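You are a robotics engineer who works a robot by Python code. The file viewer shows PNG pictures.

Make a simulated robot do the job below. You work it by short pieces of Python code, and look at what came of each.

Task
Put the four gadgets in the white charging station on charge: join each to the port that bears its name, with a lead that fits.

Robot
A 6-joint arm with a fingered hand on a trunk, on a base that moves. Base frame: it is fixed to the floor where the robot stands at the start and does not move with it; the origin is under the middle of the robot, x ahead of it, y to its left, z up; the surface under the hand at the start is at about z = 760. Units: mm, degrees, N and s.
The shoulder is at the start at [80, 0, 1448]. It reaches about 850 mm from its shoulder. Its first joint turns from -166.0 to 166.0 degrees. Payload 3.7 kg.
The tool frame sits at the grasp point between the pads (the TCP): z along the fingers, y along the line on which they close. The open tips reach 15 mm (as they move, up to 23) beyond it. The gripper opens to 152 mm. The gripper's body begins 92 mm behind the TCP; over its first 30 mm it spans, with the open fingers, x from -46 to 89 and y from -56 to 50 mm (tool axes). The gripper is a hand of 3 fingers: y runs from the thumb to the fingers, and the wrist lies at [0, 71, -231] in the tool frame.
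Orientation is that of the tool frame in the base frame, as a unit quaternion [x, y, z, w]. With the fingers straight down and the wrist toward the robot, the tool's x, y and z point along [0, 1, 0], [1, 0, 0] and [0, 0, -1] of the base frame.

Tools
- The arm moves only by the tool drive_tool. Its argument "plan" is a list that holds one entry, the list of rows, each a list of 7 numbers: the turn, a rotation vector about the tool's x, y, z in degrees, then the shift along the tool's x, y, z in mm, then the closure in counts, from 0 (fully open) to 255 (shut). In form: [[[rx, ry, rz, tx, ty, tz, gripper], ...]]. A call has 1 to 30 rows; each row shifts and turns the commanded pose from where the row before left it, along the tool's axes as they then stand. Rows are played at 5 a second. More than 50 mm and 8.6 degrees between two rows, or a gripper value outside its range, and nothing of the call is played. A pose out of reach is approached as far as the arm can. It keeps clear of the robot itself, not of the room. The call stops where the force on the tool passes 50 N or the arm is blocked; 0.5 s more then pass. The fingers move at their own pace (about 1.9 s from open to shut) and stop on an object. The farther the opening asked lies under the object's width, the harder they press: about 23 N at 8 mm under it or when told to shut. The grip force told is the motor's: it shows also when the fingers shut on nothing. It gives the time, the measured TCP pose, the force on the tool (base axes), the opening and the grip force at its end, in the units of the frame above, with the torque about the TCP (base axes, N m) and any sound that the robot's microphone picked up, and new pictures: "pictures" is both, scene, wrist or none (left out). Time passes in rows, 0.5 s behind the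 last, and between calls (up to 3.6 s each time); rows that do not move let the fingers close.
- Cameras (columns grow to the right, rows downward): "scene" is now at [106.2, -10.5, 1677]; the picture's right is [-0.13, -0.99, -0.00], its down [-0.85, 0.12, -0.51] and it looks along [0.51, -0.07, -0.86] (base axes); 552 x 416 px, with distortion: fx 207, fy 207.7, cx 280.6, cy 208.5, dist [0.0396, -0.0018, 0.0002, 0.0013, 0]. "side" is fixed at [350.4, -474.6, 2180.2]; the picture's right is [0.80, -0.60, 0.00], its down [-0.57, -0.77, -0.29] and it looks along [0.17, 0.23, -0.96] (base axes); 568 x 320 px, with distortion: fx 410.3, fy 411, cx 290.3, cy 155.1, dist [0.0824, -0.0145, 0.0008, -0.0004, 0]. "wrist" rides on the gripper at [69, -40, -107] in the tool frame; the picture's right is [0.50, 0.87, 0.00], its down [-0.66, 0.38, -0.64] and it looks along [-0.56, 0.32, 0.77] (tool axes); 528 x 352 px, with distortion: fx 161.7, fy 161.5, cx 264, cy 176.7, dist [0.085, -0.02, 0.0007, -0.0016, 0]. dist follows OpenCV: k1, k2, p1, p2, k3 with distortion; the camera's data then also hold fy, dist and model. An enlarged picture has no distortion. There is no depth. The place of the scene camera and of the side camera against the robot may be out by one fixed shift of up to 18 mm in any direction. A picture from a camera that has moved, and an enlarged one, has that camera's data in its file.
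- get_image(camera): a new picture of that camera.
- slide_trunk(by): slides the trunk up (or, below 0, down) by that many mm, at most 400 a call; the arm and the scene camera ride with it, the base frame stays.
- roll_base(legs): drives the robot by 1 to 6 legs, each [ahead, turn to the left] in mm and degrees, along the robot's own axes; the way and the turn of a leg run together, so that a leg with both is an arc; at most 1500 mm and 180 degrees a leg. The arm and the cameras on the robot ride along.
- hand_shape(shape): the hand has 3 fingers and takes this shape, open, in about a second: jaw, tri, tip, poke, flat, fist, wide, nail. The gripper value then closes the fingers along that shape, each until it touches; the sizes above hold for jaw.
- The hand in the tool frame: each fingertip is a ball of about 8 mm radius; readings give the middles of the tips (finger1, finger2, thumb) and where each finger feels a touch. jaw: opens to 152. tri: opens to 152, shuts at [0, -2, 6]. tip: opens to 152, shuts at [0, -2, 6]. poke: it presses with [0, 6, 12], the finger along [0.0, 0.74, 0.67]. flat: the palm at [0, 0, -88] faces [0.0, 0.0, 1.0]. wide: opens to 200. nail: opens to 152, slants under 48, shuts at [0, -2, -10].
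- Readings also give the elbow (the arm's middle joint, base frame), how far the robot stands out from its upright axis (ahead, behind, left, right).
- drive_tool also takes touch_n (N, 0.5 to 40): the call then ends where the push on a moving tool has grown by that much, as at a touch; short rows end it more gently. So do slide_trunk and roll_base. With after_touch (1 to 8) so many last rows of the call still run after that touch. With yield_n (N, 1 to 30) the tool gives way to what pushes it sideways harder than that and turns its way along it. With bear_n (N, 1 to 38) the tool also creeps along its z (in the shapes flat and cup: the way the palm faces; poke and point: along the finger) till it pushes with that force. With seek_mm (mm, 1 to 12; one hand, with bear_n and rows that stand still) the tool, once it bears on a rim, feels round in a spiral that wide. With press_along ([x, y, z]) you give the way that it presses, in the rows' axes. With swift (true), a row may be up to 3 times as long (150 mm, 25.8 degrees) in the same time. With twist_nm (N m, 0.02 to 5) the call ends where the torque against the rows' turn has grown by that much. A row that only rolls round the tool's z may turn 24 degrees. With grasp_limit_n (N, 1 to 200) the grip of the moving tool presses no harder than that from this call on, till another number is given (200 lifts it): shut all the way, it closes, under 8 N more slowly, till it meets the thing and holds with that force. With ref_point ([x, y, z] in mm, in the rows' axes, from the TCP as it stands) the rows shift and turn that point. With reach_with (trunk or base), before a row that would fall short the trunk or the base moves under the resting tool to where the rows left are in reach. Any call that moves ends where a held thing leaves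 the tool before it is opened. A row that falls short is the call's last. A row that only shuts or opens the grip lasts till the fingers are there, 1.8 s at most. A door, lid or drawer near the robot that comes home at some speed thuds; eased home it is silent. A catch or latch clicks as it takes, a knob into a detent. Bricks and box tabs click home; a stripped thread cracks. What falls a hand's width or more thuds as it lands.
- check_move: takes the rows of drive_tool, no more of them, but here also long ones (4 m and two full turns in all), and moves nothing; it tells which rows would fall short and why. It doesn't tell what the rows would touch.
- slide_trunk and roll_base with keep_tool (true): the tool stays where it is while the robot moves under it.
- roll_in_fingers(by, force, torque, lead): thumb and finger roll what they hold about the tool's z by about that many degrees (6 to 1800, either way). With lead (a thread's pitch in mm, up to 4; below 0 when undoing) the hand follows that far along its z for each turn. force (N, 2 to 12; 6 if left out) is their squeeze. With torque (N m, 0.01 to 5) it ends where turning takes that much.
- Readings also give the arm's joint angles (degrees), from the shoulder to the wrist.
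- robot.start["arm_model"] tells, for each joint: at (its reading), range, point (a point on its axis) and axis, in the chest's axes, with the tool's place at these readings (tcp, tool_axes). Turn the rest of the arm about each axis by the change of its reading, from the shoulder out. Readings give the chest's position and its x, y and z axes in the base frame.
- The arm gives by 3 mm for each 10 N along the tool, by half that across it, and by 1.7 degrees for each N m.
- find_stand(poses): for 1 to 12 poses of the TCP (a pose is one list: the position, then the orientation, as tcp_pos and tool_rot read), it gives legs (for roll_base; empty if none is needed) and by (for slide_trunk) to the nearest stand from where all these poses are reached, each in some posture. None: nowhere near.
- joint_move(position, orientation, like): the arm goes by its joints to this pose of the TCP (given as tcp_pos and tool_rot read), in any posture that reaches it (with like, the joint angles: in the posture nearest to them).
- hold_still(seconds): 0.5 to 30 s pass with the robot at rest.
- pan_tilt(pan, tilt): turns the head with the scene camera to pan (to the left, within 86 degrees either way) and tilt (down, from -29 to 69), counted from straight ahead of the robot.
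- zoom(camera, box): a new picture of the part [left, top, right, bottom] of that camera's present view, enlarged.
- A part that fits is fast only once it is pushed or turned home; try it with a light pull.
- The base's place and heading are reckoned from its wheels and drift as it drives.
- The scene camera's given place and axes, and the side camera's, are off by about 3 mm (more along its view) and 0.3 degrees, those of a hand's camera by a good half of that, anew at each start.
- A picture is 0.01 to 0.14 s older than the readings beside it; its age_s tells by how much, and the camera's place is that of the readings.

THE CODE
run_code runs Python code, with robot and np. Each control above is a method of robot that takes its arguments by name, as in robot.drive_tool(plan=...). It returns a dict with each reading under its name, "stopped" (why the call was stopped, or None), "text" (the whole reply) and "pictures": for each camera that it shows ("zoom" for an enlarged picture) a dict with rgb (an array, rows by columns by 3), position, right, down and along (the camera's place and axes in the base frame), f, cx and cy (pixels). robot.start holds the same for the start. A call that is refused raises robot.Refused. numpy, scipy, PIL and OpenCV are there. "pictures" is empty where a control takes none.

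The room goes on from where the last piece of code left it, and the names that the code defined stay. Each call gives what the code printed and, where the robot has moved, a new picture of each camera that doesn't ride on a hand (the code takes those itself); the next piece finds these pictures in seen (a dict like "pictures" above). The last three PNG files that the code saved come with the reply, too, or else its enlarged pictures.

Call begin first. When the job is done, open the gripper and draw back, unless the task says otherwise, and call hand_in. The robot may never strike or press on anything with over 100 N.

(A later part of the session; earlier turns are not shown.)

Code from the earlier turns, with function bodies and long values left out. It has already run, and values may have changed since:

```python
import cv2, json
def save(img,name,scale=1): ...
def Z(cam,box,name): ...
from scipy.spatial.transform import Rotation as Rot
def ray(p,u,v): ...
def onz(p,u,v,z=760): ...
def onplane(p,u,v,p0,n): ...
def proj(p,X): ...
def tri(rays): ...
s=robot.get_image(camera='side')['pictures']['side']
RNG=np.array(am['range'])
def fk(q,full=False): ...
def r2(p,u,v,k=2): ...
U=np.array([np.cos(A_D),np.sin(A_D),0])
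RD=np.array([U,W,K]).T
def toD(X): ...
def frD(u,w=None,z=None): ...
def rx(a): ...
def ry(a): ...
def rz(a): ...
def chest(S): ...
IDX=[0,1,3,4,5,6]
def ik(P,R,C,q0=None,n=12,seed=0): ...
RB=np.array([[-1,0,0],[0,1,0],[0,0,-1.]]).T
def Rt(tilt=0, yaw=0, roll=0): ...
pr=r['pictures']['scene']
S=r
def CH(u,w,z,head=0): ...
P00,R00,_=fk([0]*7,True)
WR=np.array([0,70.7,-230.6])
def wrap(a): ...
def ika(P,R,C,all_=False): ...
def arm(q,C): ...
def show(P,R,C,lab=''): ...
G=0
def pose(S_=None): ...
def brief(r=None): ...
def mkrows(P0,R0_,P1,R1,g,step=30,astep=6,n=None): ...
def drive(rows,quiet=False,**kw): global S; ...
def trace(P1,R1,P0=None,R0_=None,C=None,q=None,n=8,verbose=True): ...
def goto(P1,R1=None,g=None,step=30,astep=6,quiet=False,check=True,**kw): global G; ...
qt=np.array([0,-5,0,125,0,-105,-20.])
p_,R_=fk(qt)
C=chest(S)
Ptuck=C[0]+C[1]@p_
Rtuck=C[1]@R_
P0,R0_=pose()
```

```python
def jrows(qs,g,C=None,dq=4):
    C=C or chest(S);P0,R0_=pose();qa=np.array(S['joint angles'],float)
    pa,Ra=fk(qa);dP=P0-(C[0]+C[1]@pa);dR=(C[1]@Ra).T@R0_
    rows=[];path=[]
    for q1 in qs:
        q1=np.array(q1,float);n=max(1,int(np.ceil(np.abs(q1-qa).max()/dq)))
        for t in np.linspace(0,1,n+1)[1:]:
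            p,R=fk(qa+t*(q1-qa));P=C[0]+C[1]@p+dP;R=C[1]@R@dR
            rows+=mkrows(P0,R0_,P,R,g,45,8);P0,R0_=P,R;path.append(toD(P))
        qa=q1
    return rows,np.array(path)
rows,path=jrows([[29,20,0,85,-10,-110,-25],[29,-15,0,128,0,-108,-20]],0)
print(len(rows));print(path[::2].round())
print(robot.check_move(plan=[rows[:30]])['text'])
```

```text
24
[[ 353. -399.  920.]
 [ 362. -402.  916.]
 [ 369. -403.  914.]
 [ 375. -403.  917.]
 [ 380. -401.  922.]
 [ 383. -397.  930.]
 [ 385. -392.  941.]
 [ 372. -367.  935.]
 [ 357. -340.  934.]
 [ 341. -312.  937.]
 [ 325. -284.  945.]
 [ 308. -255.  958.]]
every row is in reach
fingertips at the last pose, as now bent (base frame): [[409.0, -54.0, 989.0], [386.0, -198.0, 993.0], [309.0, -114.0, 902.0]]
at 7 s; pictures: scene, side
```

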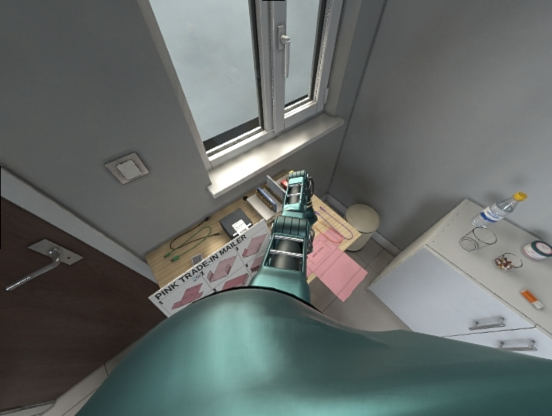

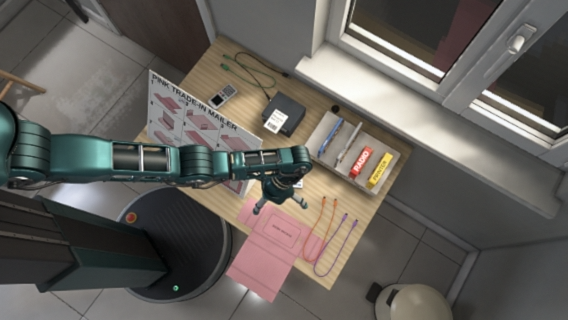

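```python
G=200
drive([[0,0,0,0,0,0,G]])
rows,path=jrows([[38,35,0,58,-15,-112,-28],[45,20,0,85,-10,-110,-25],[45,-15,0,128,0,-108,-20]],G)
print(len(rows));print(path[::3].round())
drive(rows,touch_n=10)
```

```text
t10 stop: None | D [ 348.  -396.7  922.9] F [-0.2 -0.2 -0.9] T [-0.    0.02  0.  ] grip 32.9 0.1 q [  29.   45.    0.   35.  -20. -115.  -32.]
    {'mean force': [0.07, 0.12, -0.04], "joints allow a turn about the tool's z of": [200.0, -140.0]}
24
[[ 345. -408.  921.]
 [ 332. -439.  922.]
 [ 314. -461.  926.]
 [ 295. -464.  931.]
 [ 274. -463.  941.]
 [ 264. -420.  934.]
 [ 253. -374.  937.]
 [ 242. -326.  951.]]
t22 stop: None | D [ 232.5 -293.7  966. ] F [ 1.  -0.4 -0.4] T [ 0.01 -0.    0.  ] grip 33.4 0.1 q [  45.  -15.    0.  128.    0. -108.  -20.]
    {"joints allow a turn about the tool's z of": [200.0, -50.0]}
at 22 s; pictures: scene, side
```

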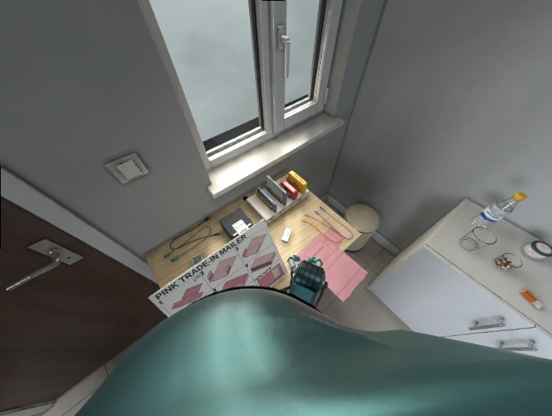

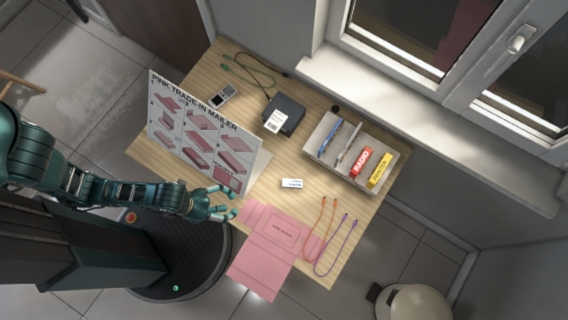

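```python
ref_side=robot.get_image(camera='side')['pictures']['side']
ref1=Z('side',[215,90,425,305],'a.png')
ref2=Z('side',[120,30,320,200],'ref2.png')
def base():
    x,y,h=S['robot x, y, heading'];print('base D',toD([x,y,0])[:2].round(),'head D',round(h-20.3,1),'chest',toD(S['chest position']).round(),'out',S['stands out'])
S=robot.roll_base(legs=[[0,-78]],keep_tool=True);brief();base()
```

```text
t31 stop: stopped in leg 1: the robot was blocked (the scanner: something stands in the base's way); the commanded pose is now the measured one | D [ 241.3 -287.4  966. ] F [-0.2  0.8  0.8] T [ 0.01  0.01 -0.01] grip 33.4 0.2 q [ -12.  -18.    0.  130.   -1. -108.   -5.]
    {'stops so far': 1, 'stopped in leg 1': "the robot was blocked (the scanner: something stands in the base's way); the commanded pose is now the measured one"}
base D [-0.  1.] head D -59.0 chest [   0.   -0. 1450.] out [403.0, 268.0, 304.0, 304.0]
at 31 s; pictures: scene, side, a.png, ref2.png
```

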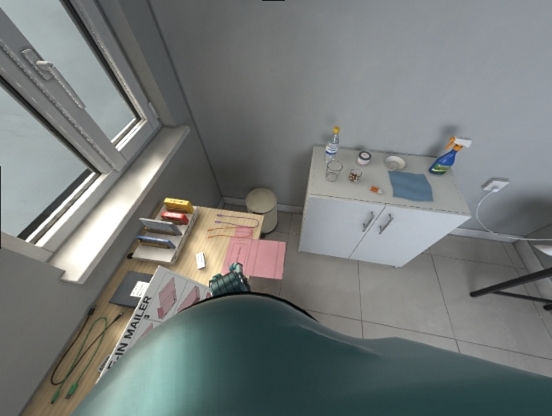

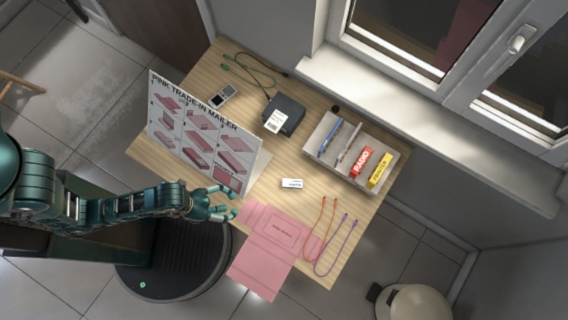

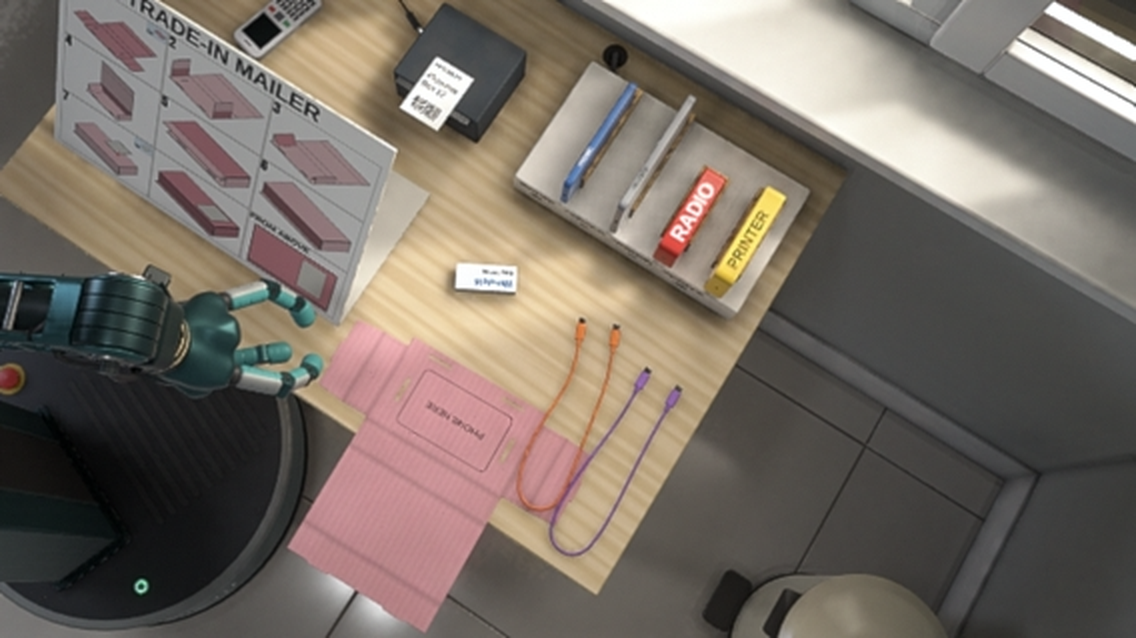

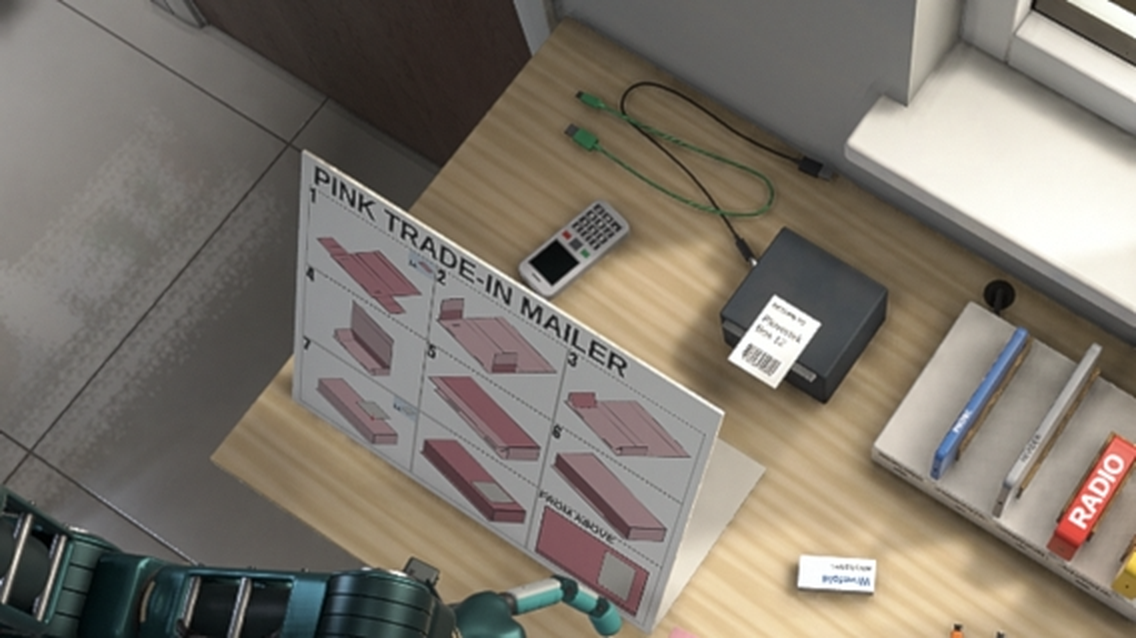

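```python
S=robot.roll_base(legs=[[0,38]],keep_tool=True);brief();base()
S=robot.roll_base(legs=[[-220,0]]);brief();base()
r=robot.get_image(camera='wrist'); save(r['pictures']['wrist']['rgb'],'a.png',2)
```

```text
t37 stop: None | D [ 234.1 -292.5  966.3] F [ 0.3 -0.3  0.4] T [-0.04  0.    0.  ] grip 33.4 0.1 q [  42.  -15.    0.  128.    0. -108.  -19.]
    {'stops so far': 1}
base D [ 3. -0.] head D -22.5 chest [   0.   -0. 1450.] out [365.0, 268.0, 304.0, 304.0]
t40 stop: None | D [  29.2 -207.2  966. ] F [0.1 1.  0.7] T [-0.02  0.04 -0.05] grip 33.4 0.2 q [  42.  -15.    0.  128.    0. -108.  -19.]
    {'stops so far': 1}
base D [-208.   87.] head D -22.7 chest [-205.   85. 1448.] out [366.0, 268.0, 304.0, 304.0]
at 40 s; pictures: scene, side, a.png
```

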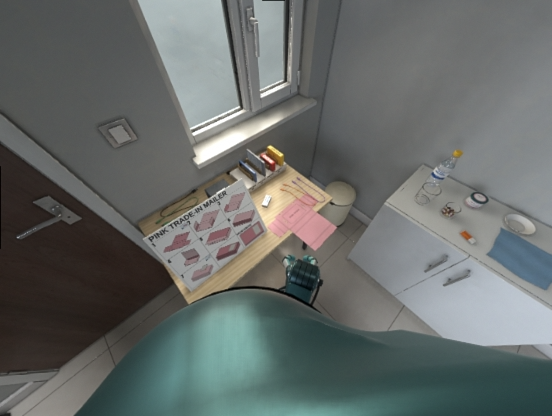

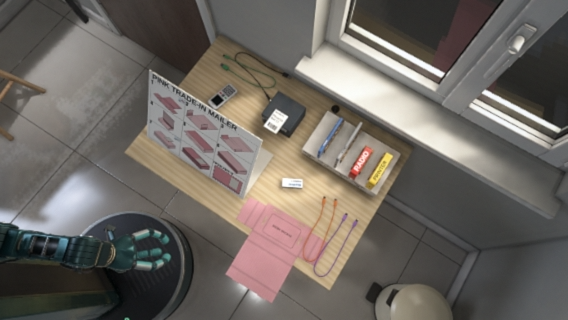

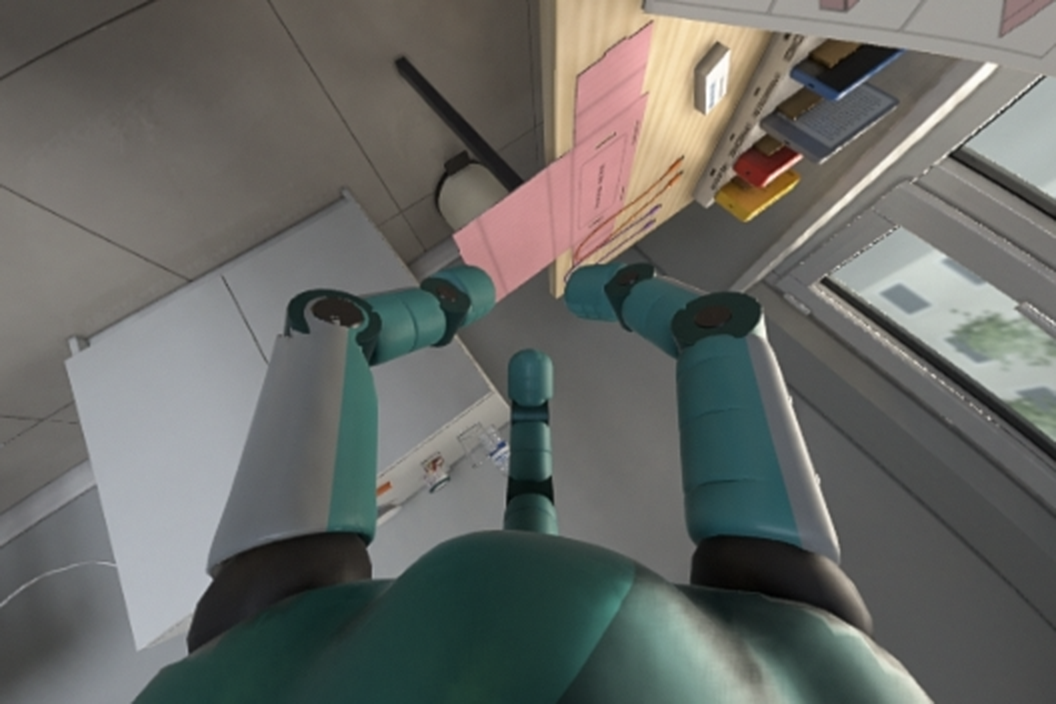

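```python
pw=r['pictures']['wrist']
o,d=r2(pw,402,62);print('leg foot',toD(o+d*(0-o[2])/d[2]))
ims=[]
for sh in ['jaw','tip','nail']:
    S=robot.hand_shape(shape=sh)
    for g in [150,180,200,220,240,255]:
        S=robot.drive_tool(plan=[[[0,0,0,0,0,0,g]]])
        print(sh,g,S['grip_width'],S['grip_force'],S['fingertips'])
        if g in (200,240) :
            ims.append(robot.zoom(camera='wrist',box=[164,100,364,233])['pictures']['zoom']['rgb'])
save(np.vstack([np.hstack(ims[0:2]),np.hstack(ims[2:4]),np.hstack(ims[4:6])]),'a.png')
```

```text
leg foot [ 302.36 -641.3     0.  ]
jaw 150 63.2 0.1 [[32.8, 19.4, 5.4], [-33.7, 19.4, 5.3], [0.0, -41.3, 6.2]]
jaw 180 41.6 0.1 [[23.0, 13.8, 5.4], [-23.1, 13.6, 5.0], [0.6, -28.1, 6.7]]
jaw 200 33.0 0.1 [[16.6, 9.6, 2.8], [-17.7, 10.5, 4.8], [0.6, -21.3, 3.6]]
jaw 220 20.2 0.0 [[14.3, 8.1, 4.6], [-13.8, 7.8, 5.6], [0.0, -16.7, 5.9]]
jaw 240 8.2 0.0 [[10.7, 6.3, 5.7], [-11.3, 5.7, 6.4], [-0.6, -12.6, 6.3]]
jaw 255 0.1 22.8 [[5.8, 3.2, 6.0], [-6.3, 2.9, 6.3], [0.0, -5.6, 5.4]]
tip 150 57.5 0.1 [[27.8, 16.0, 5.2], [-28.0, 16.6, 5.4], [0.2, -36.8, 4.7]]
tip 180 43.9 0.0 [[25.6, 13.5, 5.4], [-25.3, 12.9, 6.7], [-0.5, -30.4, 5.9]]
tip 200 34.2 0.0 [[19.8, 10.4, 5.3], [-18.8, 11.7, 5.1], [-0.2, -24.1, 5.0]]
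tip 220 21.0 0.0 [[11.6, 7.0, 4.2], [-11.8, 7.1, 4.2], [-0.4, -14.3, 5.3]]
tip 240 9.9 0.0 [[7.8, 3.8, 3.8], [-8.4, 3.7, 3.4], [-0.5, -10.5, 5.6]]
tip 255 0.2 23.0 [[6.6, 4.2, 6.9], [-7.1, 4.1, 7.3], [-0.1, -7.0, 6.7]]
nail 150 62.2 0.1 [[29.6, 17.9, -1.0], [-30.0, 17.8, -0.7], [0.2, -37.9, 0.5]]
nail 180 42.5 0.1 [[24.8, 14.3, -10.5], [-26.1, 14.4, -10.6], [0.4, -30.9, -8.0]]
nail 200 31.1 0.1 [[19.0, 10.9, -10.8], [-18.7, 10.6, -10.8], [-0.8, -23.6, -10.9]]
nail 220 20.7 0.1 [[15.4, 9.3, -9.6], [-16.1, 9.5, -10.2], [-0.1, -19.0, -10.2]]
nail 240 8.6 0.0 [[11.2, 5.6, -10.1], [-11.6, 5.7, -10.0], [-0.2, -12.8, -9.6]]
nail 255 0.0 22.3 [[5.5, 3.0, -10.3], [-6.0, 2.7, -9.4], [1.1, -6.9, -11.0]]
at 65 s; pictures: scene, side, a.png
```

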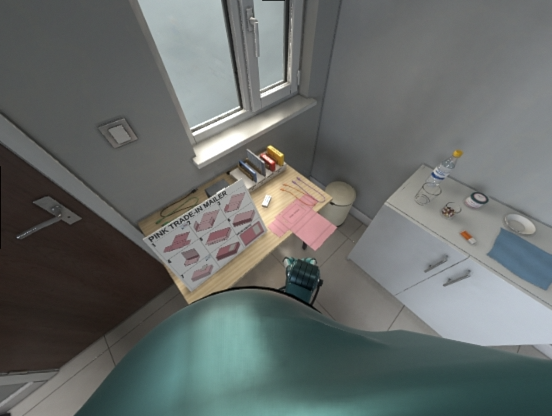

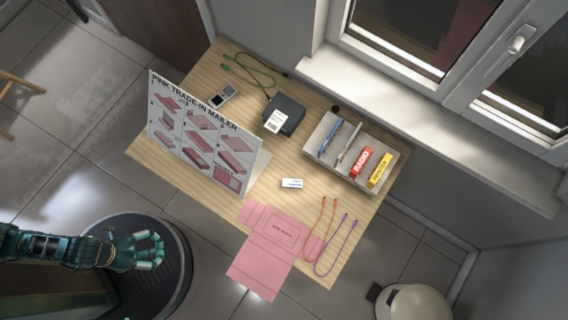

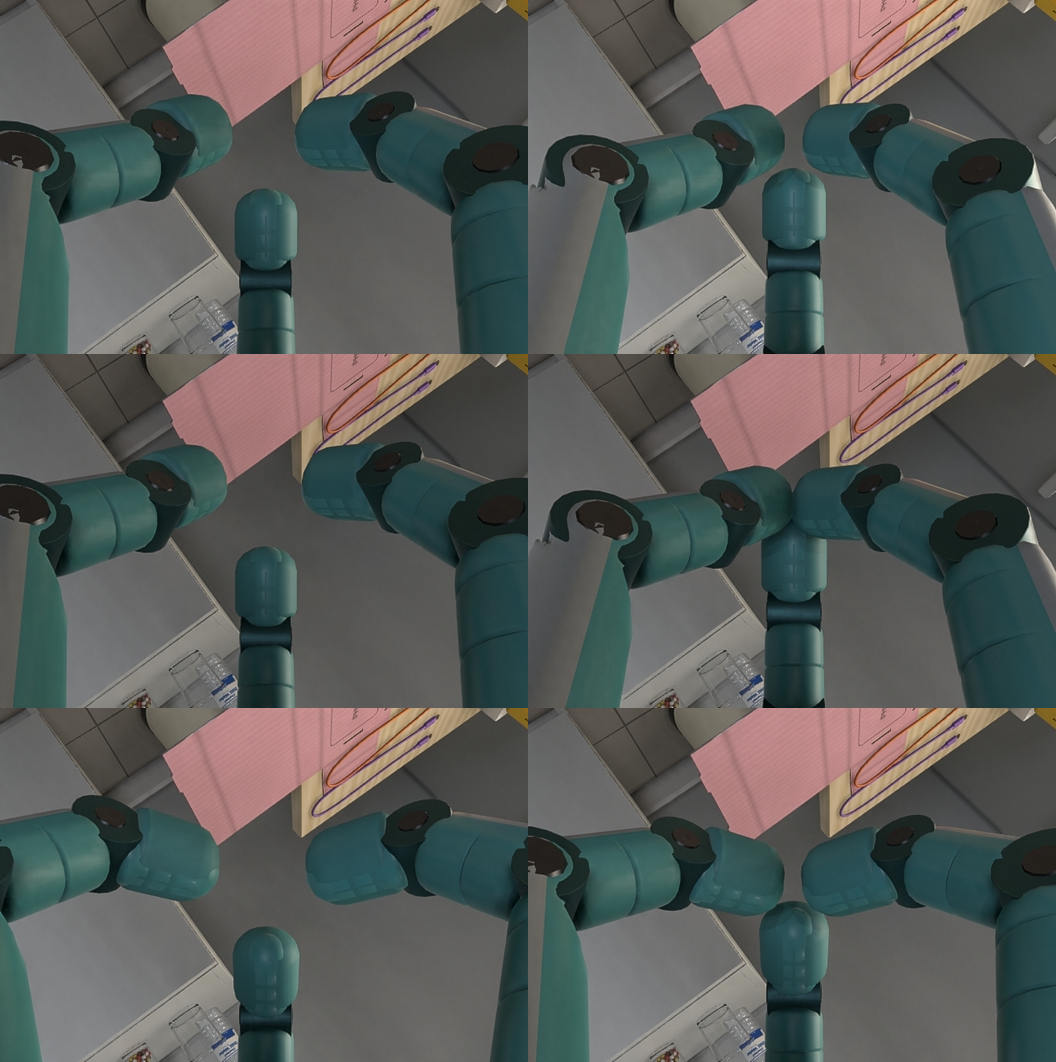

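```python
G=200
S=robot.hand_shape(shape='tip');drive([[0,0,0,0,0,0,G]],True)
S=robot.roll_base(legs=[[0,-58.5],[500,0]]);brief();base()
if not S['stopped']:
    h=S['robot x, y, heading'][2]-20.3
    S=robot.roll_base(legs=[[0,-10-h]]);brief();base()
```

```text
t75 stop: None | D [-228.1 -771.3  965.7] F [-0.4 -0.1  0.4] T [-0.02 -0.02  0.01] grip 33.0 0.0 q [  42.  -15.    0.  128.    0. -108.  -19.]
    {'stops so far': 1}
base D [-113. -415.] head D -79.1 chest [-113. -416. 1448.] out [366.0, 268.0, 304.0, 304.0]
t79 stop: None | D [ 171.1 -657.4  966.7] F [-0.5 -0.5 -0.3] T [-0.01 -0.01  0.  ] grip 33.0 0.1 q [  42.  -15.    0.  128.    0. -109.  -19.]
    {'stops so far': 1}
base D [-115. -420.] head D -11.8 chest [-113. -415. 1448.] out [365.0, 268.0, 304.0, 304.0]
at 79 s; pictures: scene, side
```

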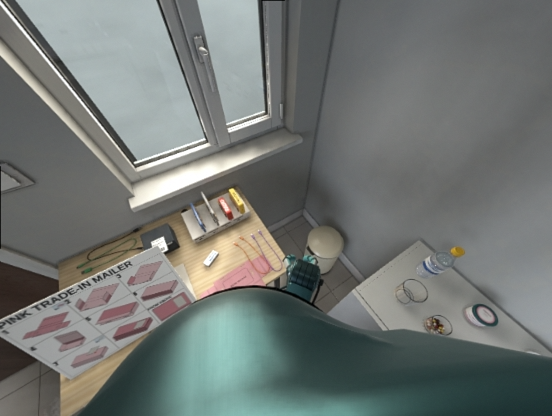

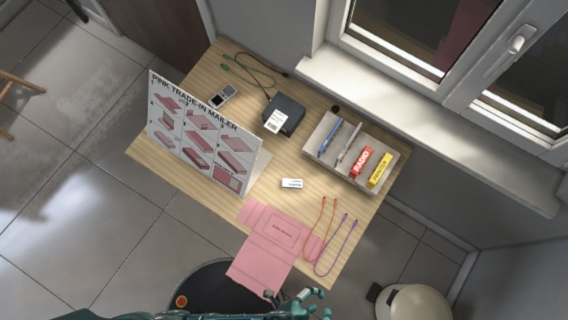

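```python
S=robot.roll_base(legs=[[105,0]]);brief();base()
C=chest(S)
for dz in (0,-100,-170):
    C2=(C[0]+[0,0,dz],C[1])
    for yaw in (30,):
        show(frD(480,-500,850),RD@ry(-35)@rz(yaw)@RB,C2,'view%d'%dz)
Rv=RD@ry(-35)@rz(30)@RB
print(toD(Rv@np.array([-.56,.32,.77])),toD(Rv@np.array([69,-40,-107])),toD(Rv@np.array([.5,.87,0])))
Rv=RD@ry(-35)@rz(-30)@RB
print(toD(Rv@np.array([-.56,.32,.77])),toD(Rv@np.array([69,-40,-107])),toD(Rv@np.array([.5,.87,0])))
```

```text
t80 stop: None | D [ 275.9 -679.5  965.8] F [-0.5 -0.7  0.1] T [0.01 0.01 0.01] grip 33.0 0.1 q [  42.  -15.    0.  128.    0. -109.  -19.]
    {'stops so far': 1}
base D [ -10. -438.] head D -11.6 chest [ -10. -435. 1448.] out [364.0, 268.0, 304.0, 304.0]
view0 [-14.  -6.   0.  84. -63. -41. -69.] 60 [  70. -451. 1105.] [ 319. -439. 1019.]
view0 [-14.  -6.   0.  84. 117.  41. 111.] 14 [  70. -451. 1105.] [ 319. -439. 1019.]
view-100 [-14.  -8.   0. 108. -47. -54. -93.] 39 [  55. -452. 1006.] [ 319. -439. 1019.]
view-100 [-14.  -8.   0. 108. 133.  54.  87.] 1 [  55. -452. 1006.] [ 319. -439. 1019.]
view-170 [ -14.   -6.    0.  122.  -40.  -66. -106.] 25 [  68. -451.  935.] [ 319. -439. 1019.]
[ 0.71  0.56 -0.44] [-93.94 -69.14  64.85] [-0.71  0.5  -0.5 ]
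[ 0.97 -0.   -0.26] [-126.7    -0.14   41.9 ] [0. 1. 0.]
at 80 s; pictures: scene, side
```

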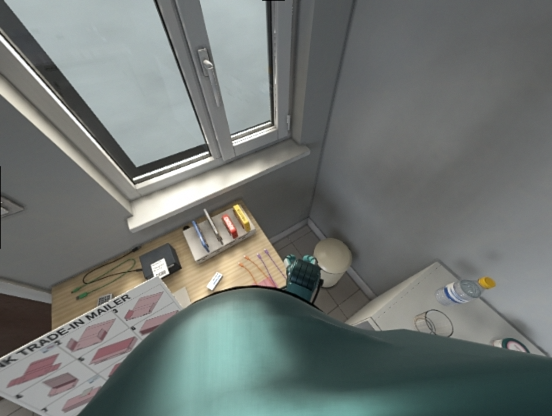

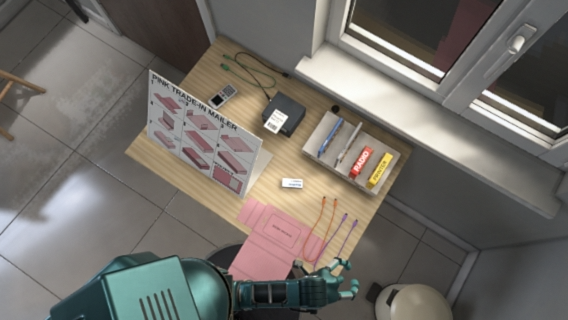

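```python
def jplan(P,R,C=None,q=None):
    C=C or chest(S); q=np.array(S['joint angles']) if q is None else q
    ss=ika(P,R,C)
    if not ss: raise Exception('no ik')
    return min(ss,key=lambda s:np.abs(s[0]-q).sum())[0]
Rv=RD@ry(-35)@rz(-30)@RB
q1=jplan(frD(430,-530,900),Rv);print(q1)
rows,path=jrows([q1],G);print(path[::2].round())
```

```text
[ -7.73  -6.73   0.   105.08 -33.07 -84.69 -54.12]
[[ 290. -675.  960.]
 [ 318. -661.  949.]
 [ 345. -643.  938.]
 [ 370. -621.  927.]
 [ 393. -595.  917.]
 [ 413. -565.  907.]
 [ 430. -531.  898.]]
at 80 s; pictures: none, as the robot has not moved
```

```python
def jgo(P,R,g=None,**kw):
    global G
    if g is not None: G=g
    rows,path=jrows([jplan(P,R)],G); drive(rows,True,**kw)
    if not S['stopped']: goto(P,R,check=False)
jgo(frD(430,-530,900),Rv)
S=robot.slide_trunk(by=-130,keep_tool=True);brief();base()
goto(frD(480,-520,850),Rv,g=0)
def wpic(): return robot.get_image(camera='wrist')['pictures']['wrist']
def wz(box): return robot.zoom(camera='wrist',box=[float(b) for b in box])['pictures']['zoom']
v1=wpic();save(v1['rgb'][::-1,::-1],'a.png',2)
```

```text
t84 stop: None | D [ 430.7 -528.5  899.8] F [-0.4 -0.6 -0.3] T [ 0.02 -0.01  0.  ] grip 33.0 0.1 q [ -8.  -7.   0. 105. -33. -85. -54.]
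    {"joints allow a turn about the tool's z of": [250.0, -80.0], 'stops so far': 1}
t86 stop: None | D [ 431.  -528.6  900.9] F [-0.1 -0.4  0. ] T [-0.01 -0.01  0.01] grip 33.0 0.0 q [  -8.   -1.    0.  129.  -35. -110.  -70.]
    {'stops so far': 1}
base D [ -10. -438.] head D -11.6 chest [  -8. -436. 1318.] out [490.0, 268.0, 304.0, 304.0]
t88 stop: None | D [ 480.6 -518.5  848.1] F [ 0.6 -0.1 -0.3] T [-0.   -0.01  0.  ] grip 104.9 0.0 q [ -10.    3.    0.  112.  -34. -100.  -61.]
    {"joints allow a turn about the tool's z of": [30.0, -100.0], 'stops so far': 1}
at 88 s; pictures: scene, side, a.png
```

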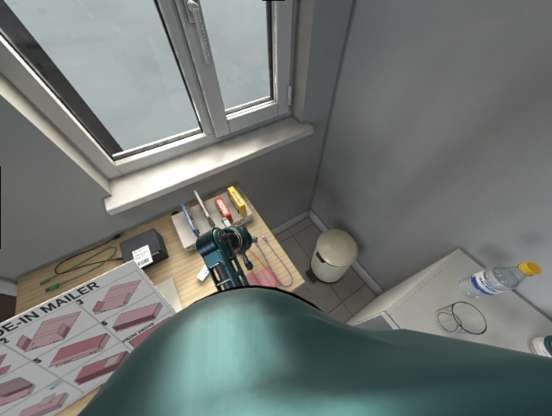

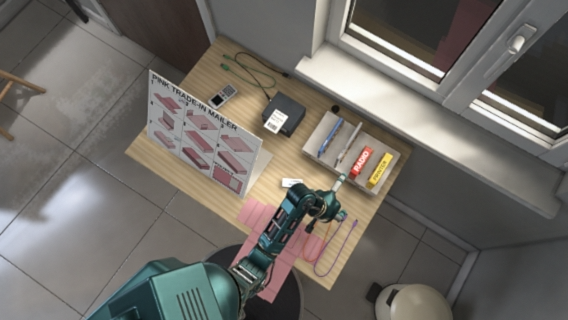

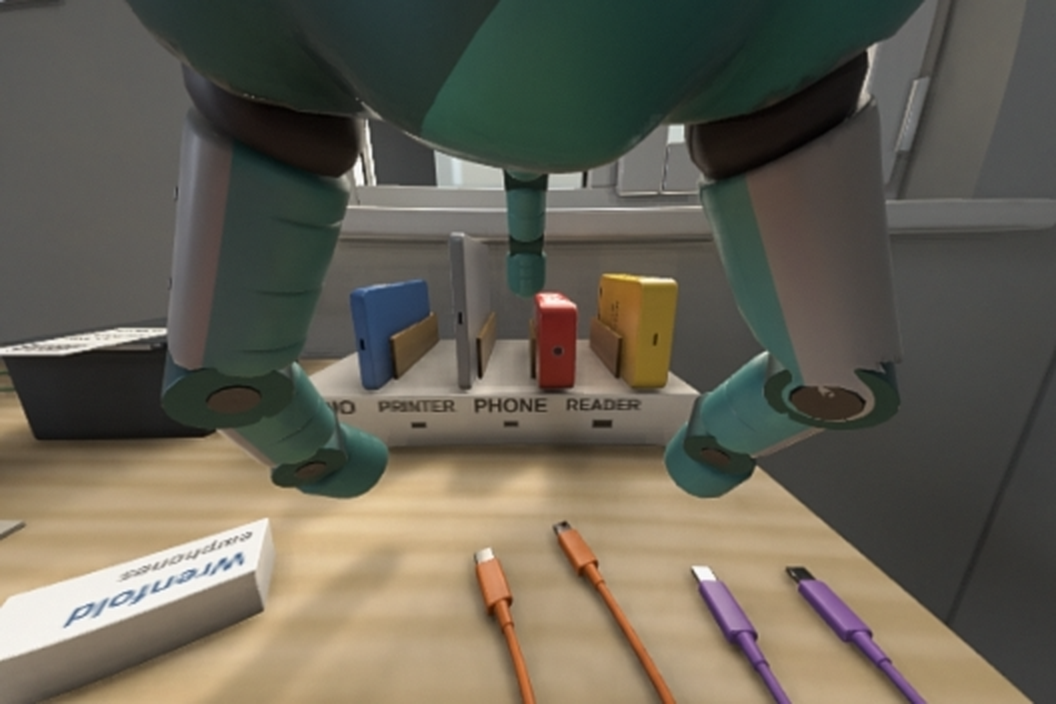

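```python
S=robot.hold_still(seconds=1);brief()
def wcam(S_=None):
    return wpic()
def zat(X,wpx=88,cam=None,camera='wrist'):
    cam=cam or robot.get_image(camera=camera)['pictures'][camera]
    H,Wd=cam['rgb'].shape[:2]
    u,v=proj(cam,X);hpx=wpx*H/Wd
    l=min(max(u-wpx/2,0),Wd-wpx);t=min(max(v-hpx/2,0),H-hpx)
    return robot.zoom(camera=camera,box=[float(l),float(t),float(l+wpx),float(t+hpx)])['pictures']['zoom']
def tile(ims,nc=2):
    h=max(i.shape[0] for i in ims);w=max(i.shape[1] for i in ims)
    nr=(len(ims)+nc-1)//nc;o=np.zeros((nr*h,nc*w,3),np.uint8)
    for k,i in enumerate(ims): o[k//nc*h:k//nc*h+i.shape[0],k%nc*w:k%nc*w+i.shape[1]]=i
    return o
def flip(p): return p['rgb'][::-1,::-1]
v1=wpic()
def fbox(l,t,r,b): return [528-r/2,352-b/2,528-l/2,352-t/2]
zz=[wz(fbox(300,350,500,483)),wz(fbox(480,350,680,483)),wz(fbox(330,270,506,387)),wz(fbox(520,290,696,407)),wz(fbox(450,500,650,633)),wz(fbox(670,540,870,673))]
save(tile([flip(z) for z in zz]),'a.png',1.3)
for z in zz: print(z['rgb'].shape,z['f'],z['cx'],z['cy'],z['along'])
```

```text
t89 stop: None | D [ 480.  -518.6  848.4] F [ 0.   0.1 -0.1] T [-0.02  0.01  0.02] grip 150.5 0.1 q [ -10.    3.    0.  112.  -34. -100.  -61.]
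    {'mean force': [0.08, 0.36, 0.34], 'stops so far': 1}
(354, 528, 3) 870.2 -70.7 352.4 [ 0.9   0.34 -0.26]
(354, 528, 3) 866.7 399.6 351.5 [ 0.9   0.34 -0.26]
(354, 528, 3) 981.1 -62.2 110.5 [ 0.9   0.34 -0.26]
(354, 528, 3) 979.8 500.7 170.5 [ 0.9   0.34 -0.26]
(354, 528, 3) 874.3 320.6 738.6 [ 0.9   0.34 -0.26]
(354, 528, 3) 904.7 892.5 847.0 [ 0.9   0.34 -0.26]
at 89 s; pictures: scene, side, a.png
```

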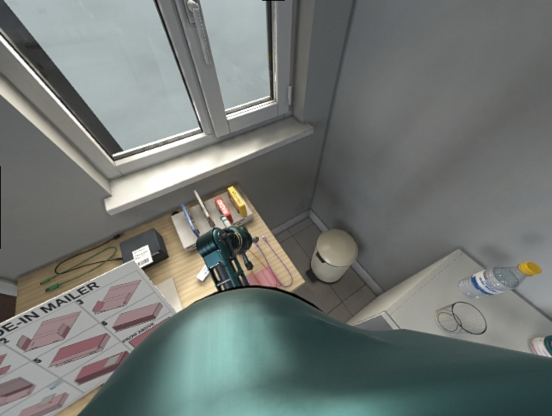

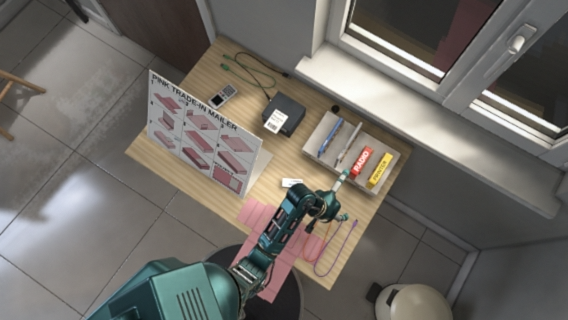

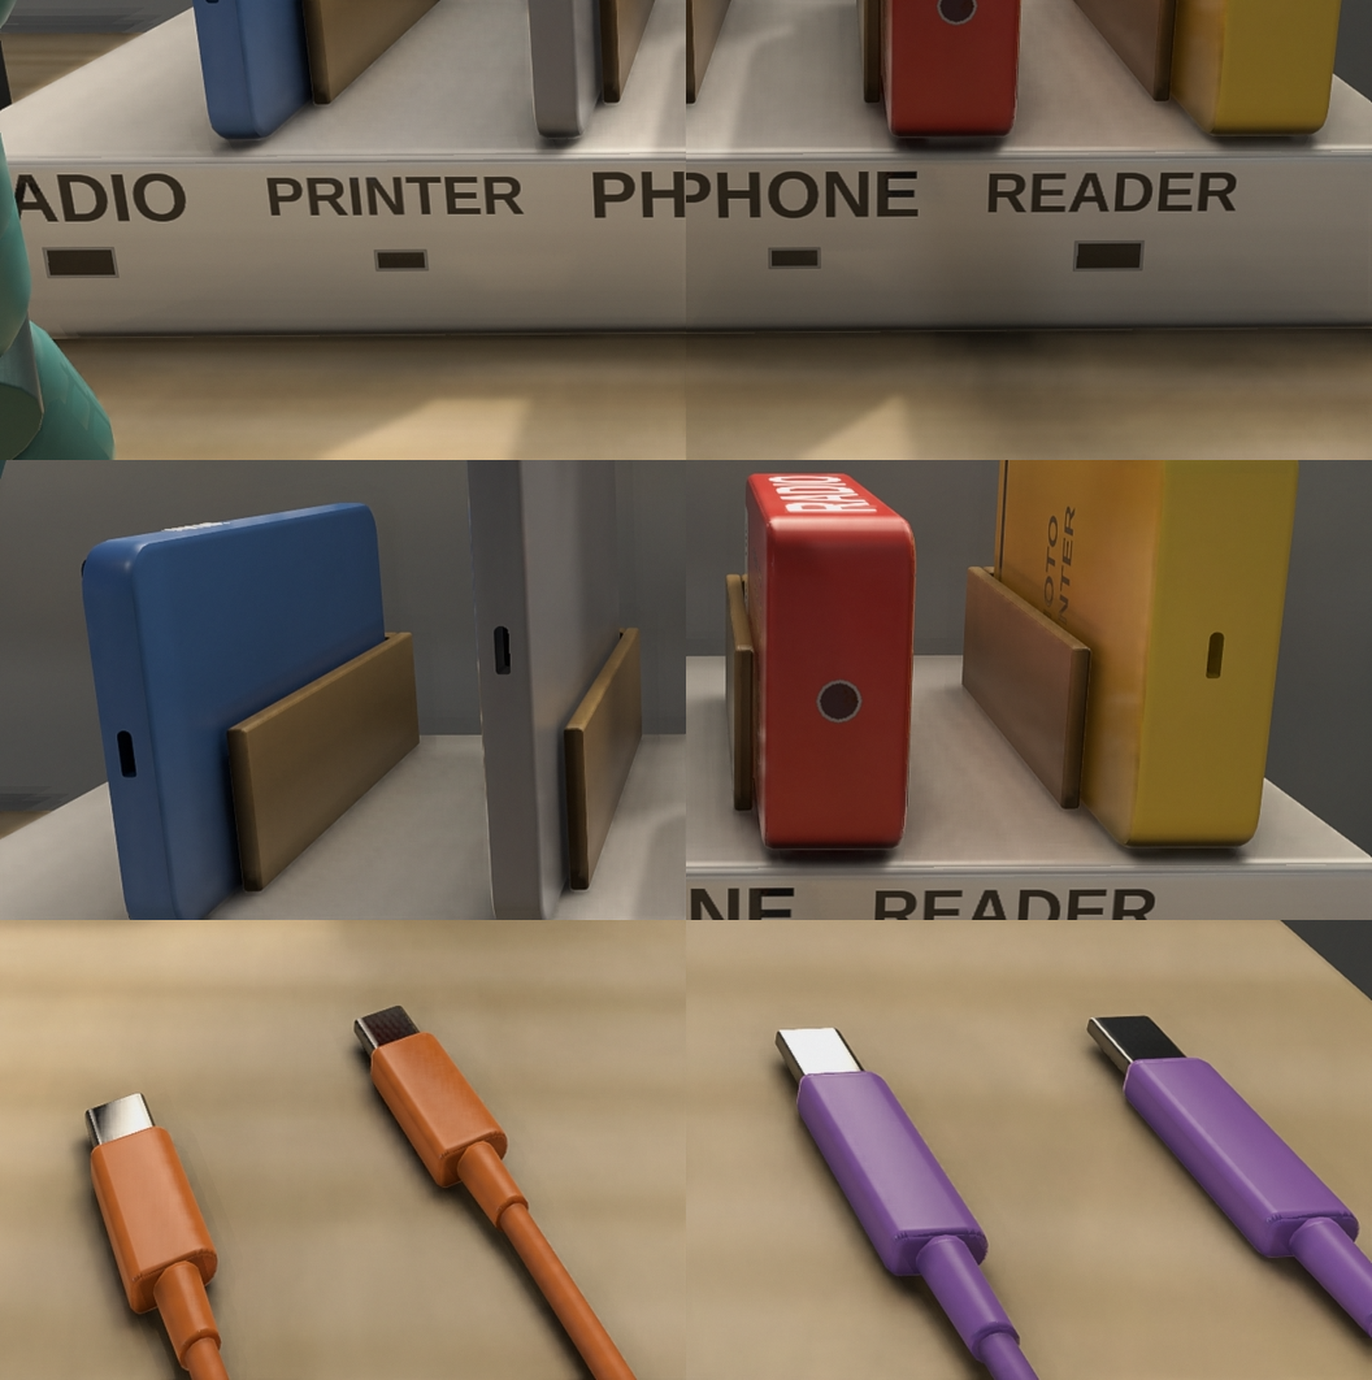

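```python
def unflip(p,x,y,k=1):
    H,Wd=p['rgb'].shape[:2]
    return Wd-1-((x+.5)/k-.5),H-1-((y+.5)/k-.5)
def blob(p,X,rad=25,thr=None):
    u,v=proj(p,X);g=p['rgb'].astype(float).max(2)
    H,Wd=g.shape;u0,v0=int(round(u)),int(round(v))
    l,t=max(u0-rad*2,0),max(v0-rad*2,0);sub=cv2.GaussianBlur(g,(0,0),1.0)[t:v0+rad*2,l:u0+rad*2]
    yy,xx=np.mgrid[:sub.shape[0],:sub.shape[1]]
    near=(xx+l-u)**2+(yy+t-v)**2<rad**2
    k=np.unravel_index(np.argmin(np.where(near,cv2.GaussianBlur(sub,(0,0),2),999)),sub.shape)
    th=thr or (sub[k]+np.median(sub[near&(sub>sub[k]+20)]))/2
    n,lab=cv2.connectedComponents((sub<th).astype(np.uint8));m=lab==lab[k]
    return xx[m].mean()+l,yy[m].mean()+t,xx[m].max()-xx[m].min()+1,yy[m].max()-yy[m].min()+1
k=1.3
obs0=dict(sRADIO=(0,81,262),sPRINTER=(0,401,260),sPHONE=(1,794,258),sREADER=(1,1108,256),gPHONE=(2,126,754),gREADER=(2,503,650),gRADIO=(3,839,701),gPRINTER=(3,1215,655))
OB={}
for n,(i,x,y) in obs0.items():
    x=x/k-(i%2)*528;y=y/k-(i//2)*354
    OB[n]=[ray(zz[i],*unflip(zz[i],x,y))]
    o,d=OB[n][0];print(n,toD(o+d*(575-o@U)/(d@U)))
```

```text
sRADIO [ 575.   -366.56  772.4 ]
sPRINTER [ 575.   -436.33  773.04]
sPHONE [ 575.   -505.2   773.71]
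sREADER [ 575.   -573.13  774.34]
gPHONE [ 575.   -402.85  835.15]
gREADER [ 575.   -471.76  853.96]
gRADIO [ 575.   -539.2   830.53]
gPRINTER [ 575.   -605.86  839.03]
at 89 s; pictures: none, as the robot has not moved
```

```python
PORT={n:(lambda o,d:o+d*(575-o@U)/(d@U))(*OB[n][0]) for n in OB}
def circ(p,uv,r=14,c=(0,255,0)):
    im=p['rgb'].copy();cv2.circle(im,(int(round(uv[0])),int(round(uv[1]))),r,c,1);return im
def crop(im,uv,h=66):
    im=np.pad(im,((h,h),(h,h),(0,0)));u,v=int(round(uv[0])),int(round(uv[1]));u=min(max(u,0),im.shape[1]-2*h-1);v=min(max(v,0),im.shape[0]-2*h-1)
    return im[v:v+2*h,u:u+2*h]
VIEWS=[]
ims=[]
for w in (-450,-590):
    goto(frD(490,w,850),Rv);S=robot.hold_still(seconds=.6)
    cam=wpic();d={}
    for n in PORT:
        p=zat(PORT[n],88,cam);d[n]=p
        uv=proj(p,PORT[n]);ims.append(crop(circ(p,uv,30),uv)[::-1,::-1])
    VIEWS.append(d)
save(tile(ims,4),'a.png',2)
```

```text
t90 stop: None | D [ 490.2 -449.9  850.6] F [ 0.1  0.1 -0.2] T [-0.03  0.01  0.  ] grip 150.5 0.0 q [ -23.    6.    0.  109.  -37. -106.  -51.]
    {"joints allow a turn about the tool's z of": [20.0, -110.0], 'stops so far': 1}
t93 stop: stopped in row 4: the force on the tool passed its limit at 54 N (the readings are from after the stop); the commanded pose is now the measured one | D [ 491.5 -482.7  848. ] F [-0.4  5.6  1.4] T [-0.29 -0.05  0.47] grip 149.7 0.1 q [-14.   4.   0. 110. -34. -97. -66.]
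    {'touch': [None, [-81.1, 40.6, 10.6], None], "joints allow a turn about the tool's z of": [30.0, -100.0], 'stops so far': '2, the hardest at 54 N', 'stopped in row 4': 'the force on the tool passed its limit at 54 N (the readings are from after the stop); the commanded pose is now the measured one'}
at 93 s; hardest force stop 54 N; pictures: scene, side, a.png
```

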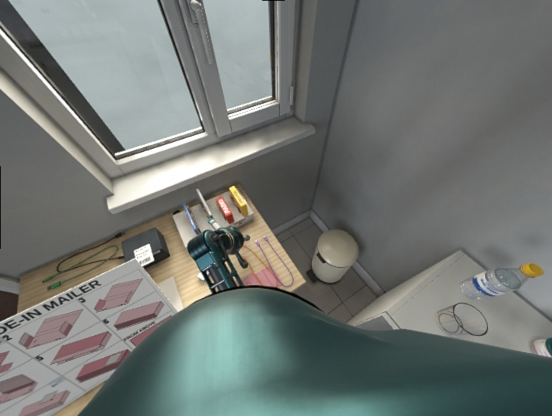

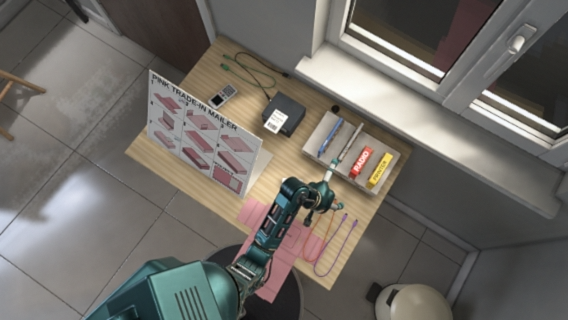

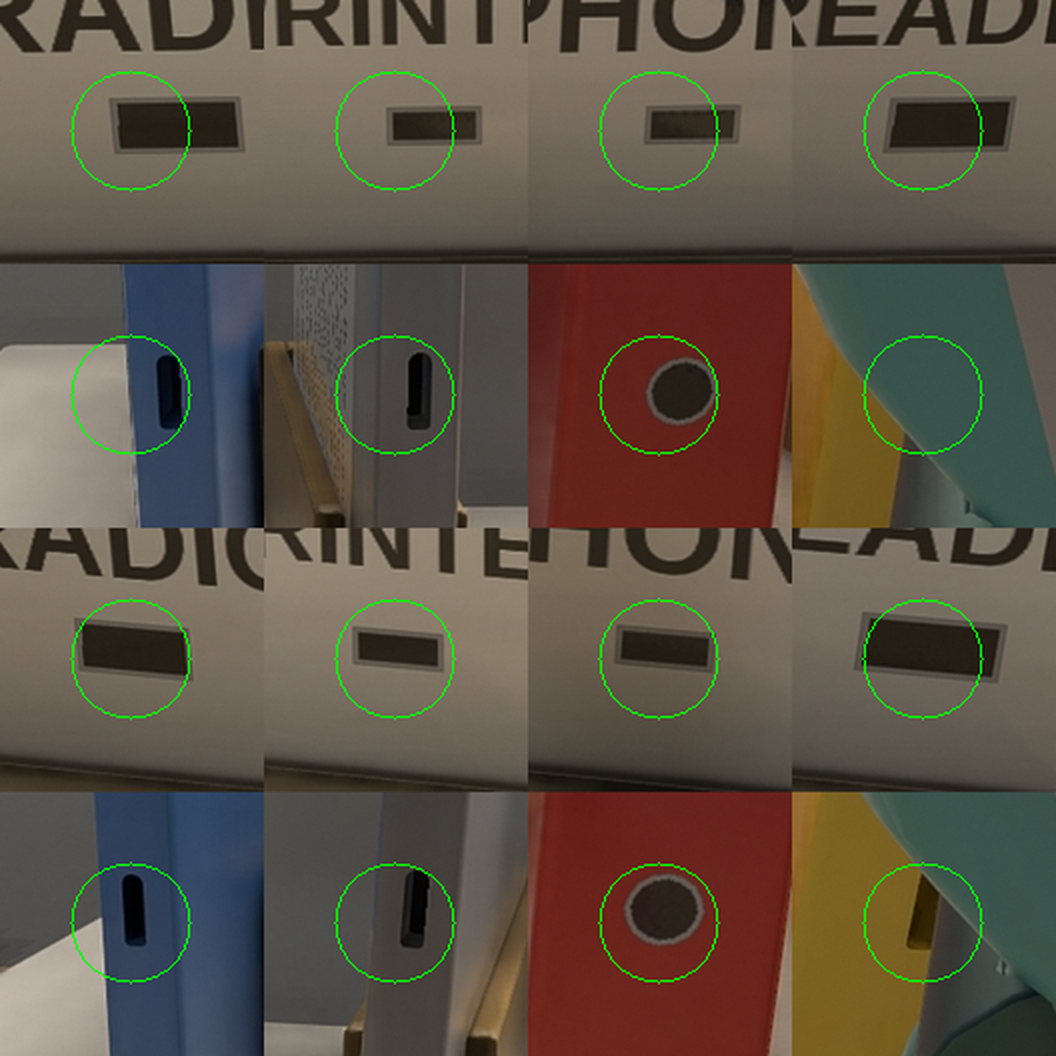

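```python
P,R=pose()
goto(P+frD(-3,5,0),R,touch_n=10)
P,R=pose()
goto(P+frD(-50,0,0),Rv,touch_n=10)
goto(frD(450,-520,848),Rv,touch_n=10);S=robot.hold_still(seconds=.6)
cam=wpic();save(flip(cam),'a.png',2)
d={};ims=[]
for n in PORT:
    p=zat(PORT[n],88,cam);d[n]=p
    uv=proj(p,PORT[n]);ims.append(crop(circ(p,uv,30),uv)[::-1,::-1])
VIEWS.append(d)
save(tile(ims,4),'b.png',2)
z=Z('side',[215,90,425,305],'c.png')
```

```text
t94 stop: None | D [ 488.5 -479.8  846.5] F [ 0.2  0.  -0.7] T [ 0.04 -0.01 -0.01] grip 150.3 0.1 q [-15.   4.   0. 111. -34. -98. -64.]
    {"joints allow a turn about the tool's z of": [30.0, -90.0], 'stops so far': '2, the hardest at 54 N'}
t97 stop: None | D [ 437.3 -478.7  848.4] F [-0.6  0.6  0.4] T [-0.03 -0.01 -0.02] grip 151.1 0.0 q [ -18.   -3.    0.  119.  -36. -105.  -55.]
    {"joints allow a turn about the tool's z of": [20.0, -100.0], 'stops so far': '2, the hardest at 54 N'}
t99 stop: None | D [ 451.3 -520.4  849.3] F [-0.5 -0.4 -1.2] T [ 0.06 -0.02 -0.01] grip 151.1 0.1 q [  -9.   -2.    0.  117.  -34. -100.  -62.]
    {"joints allow a turn about the tool's z of": [20.0, -90.0], 'stops so far': '2, the hardest at 54 N'}
at 99 s; pictures: scene, side, a.png, b.png, c.png
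```

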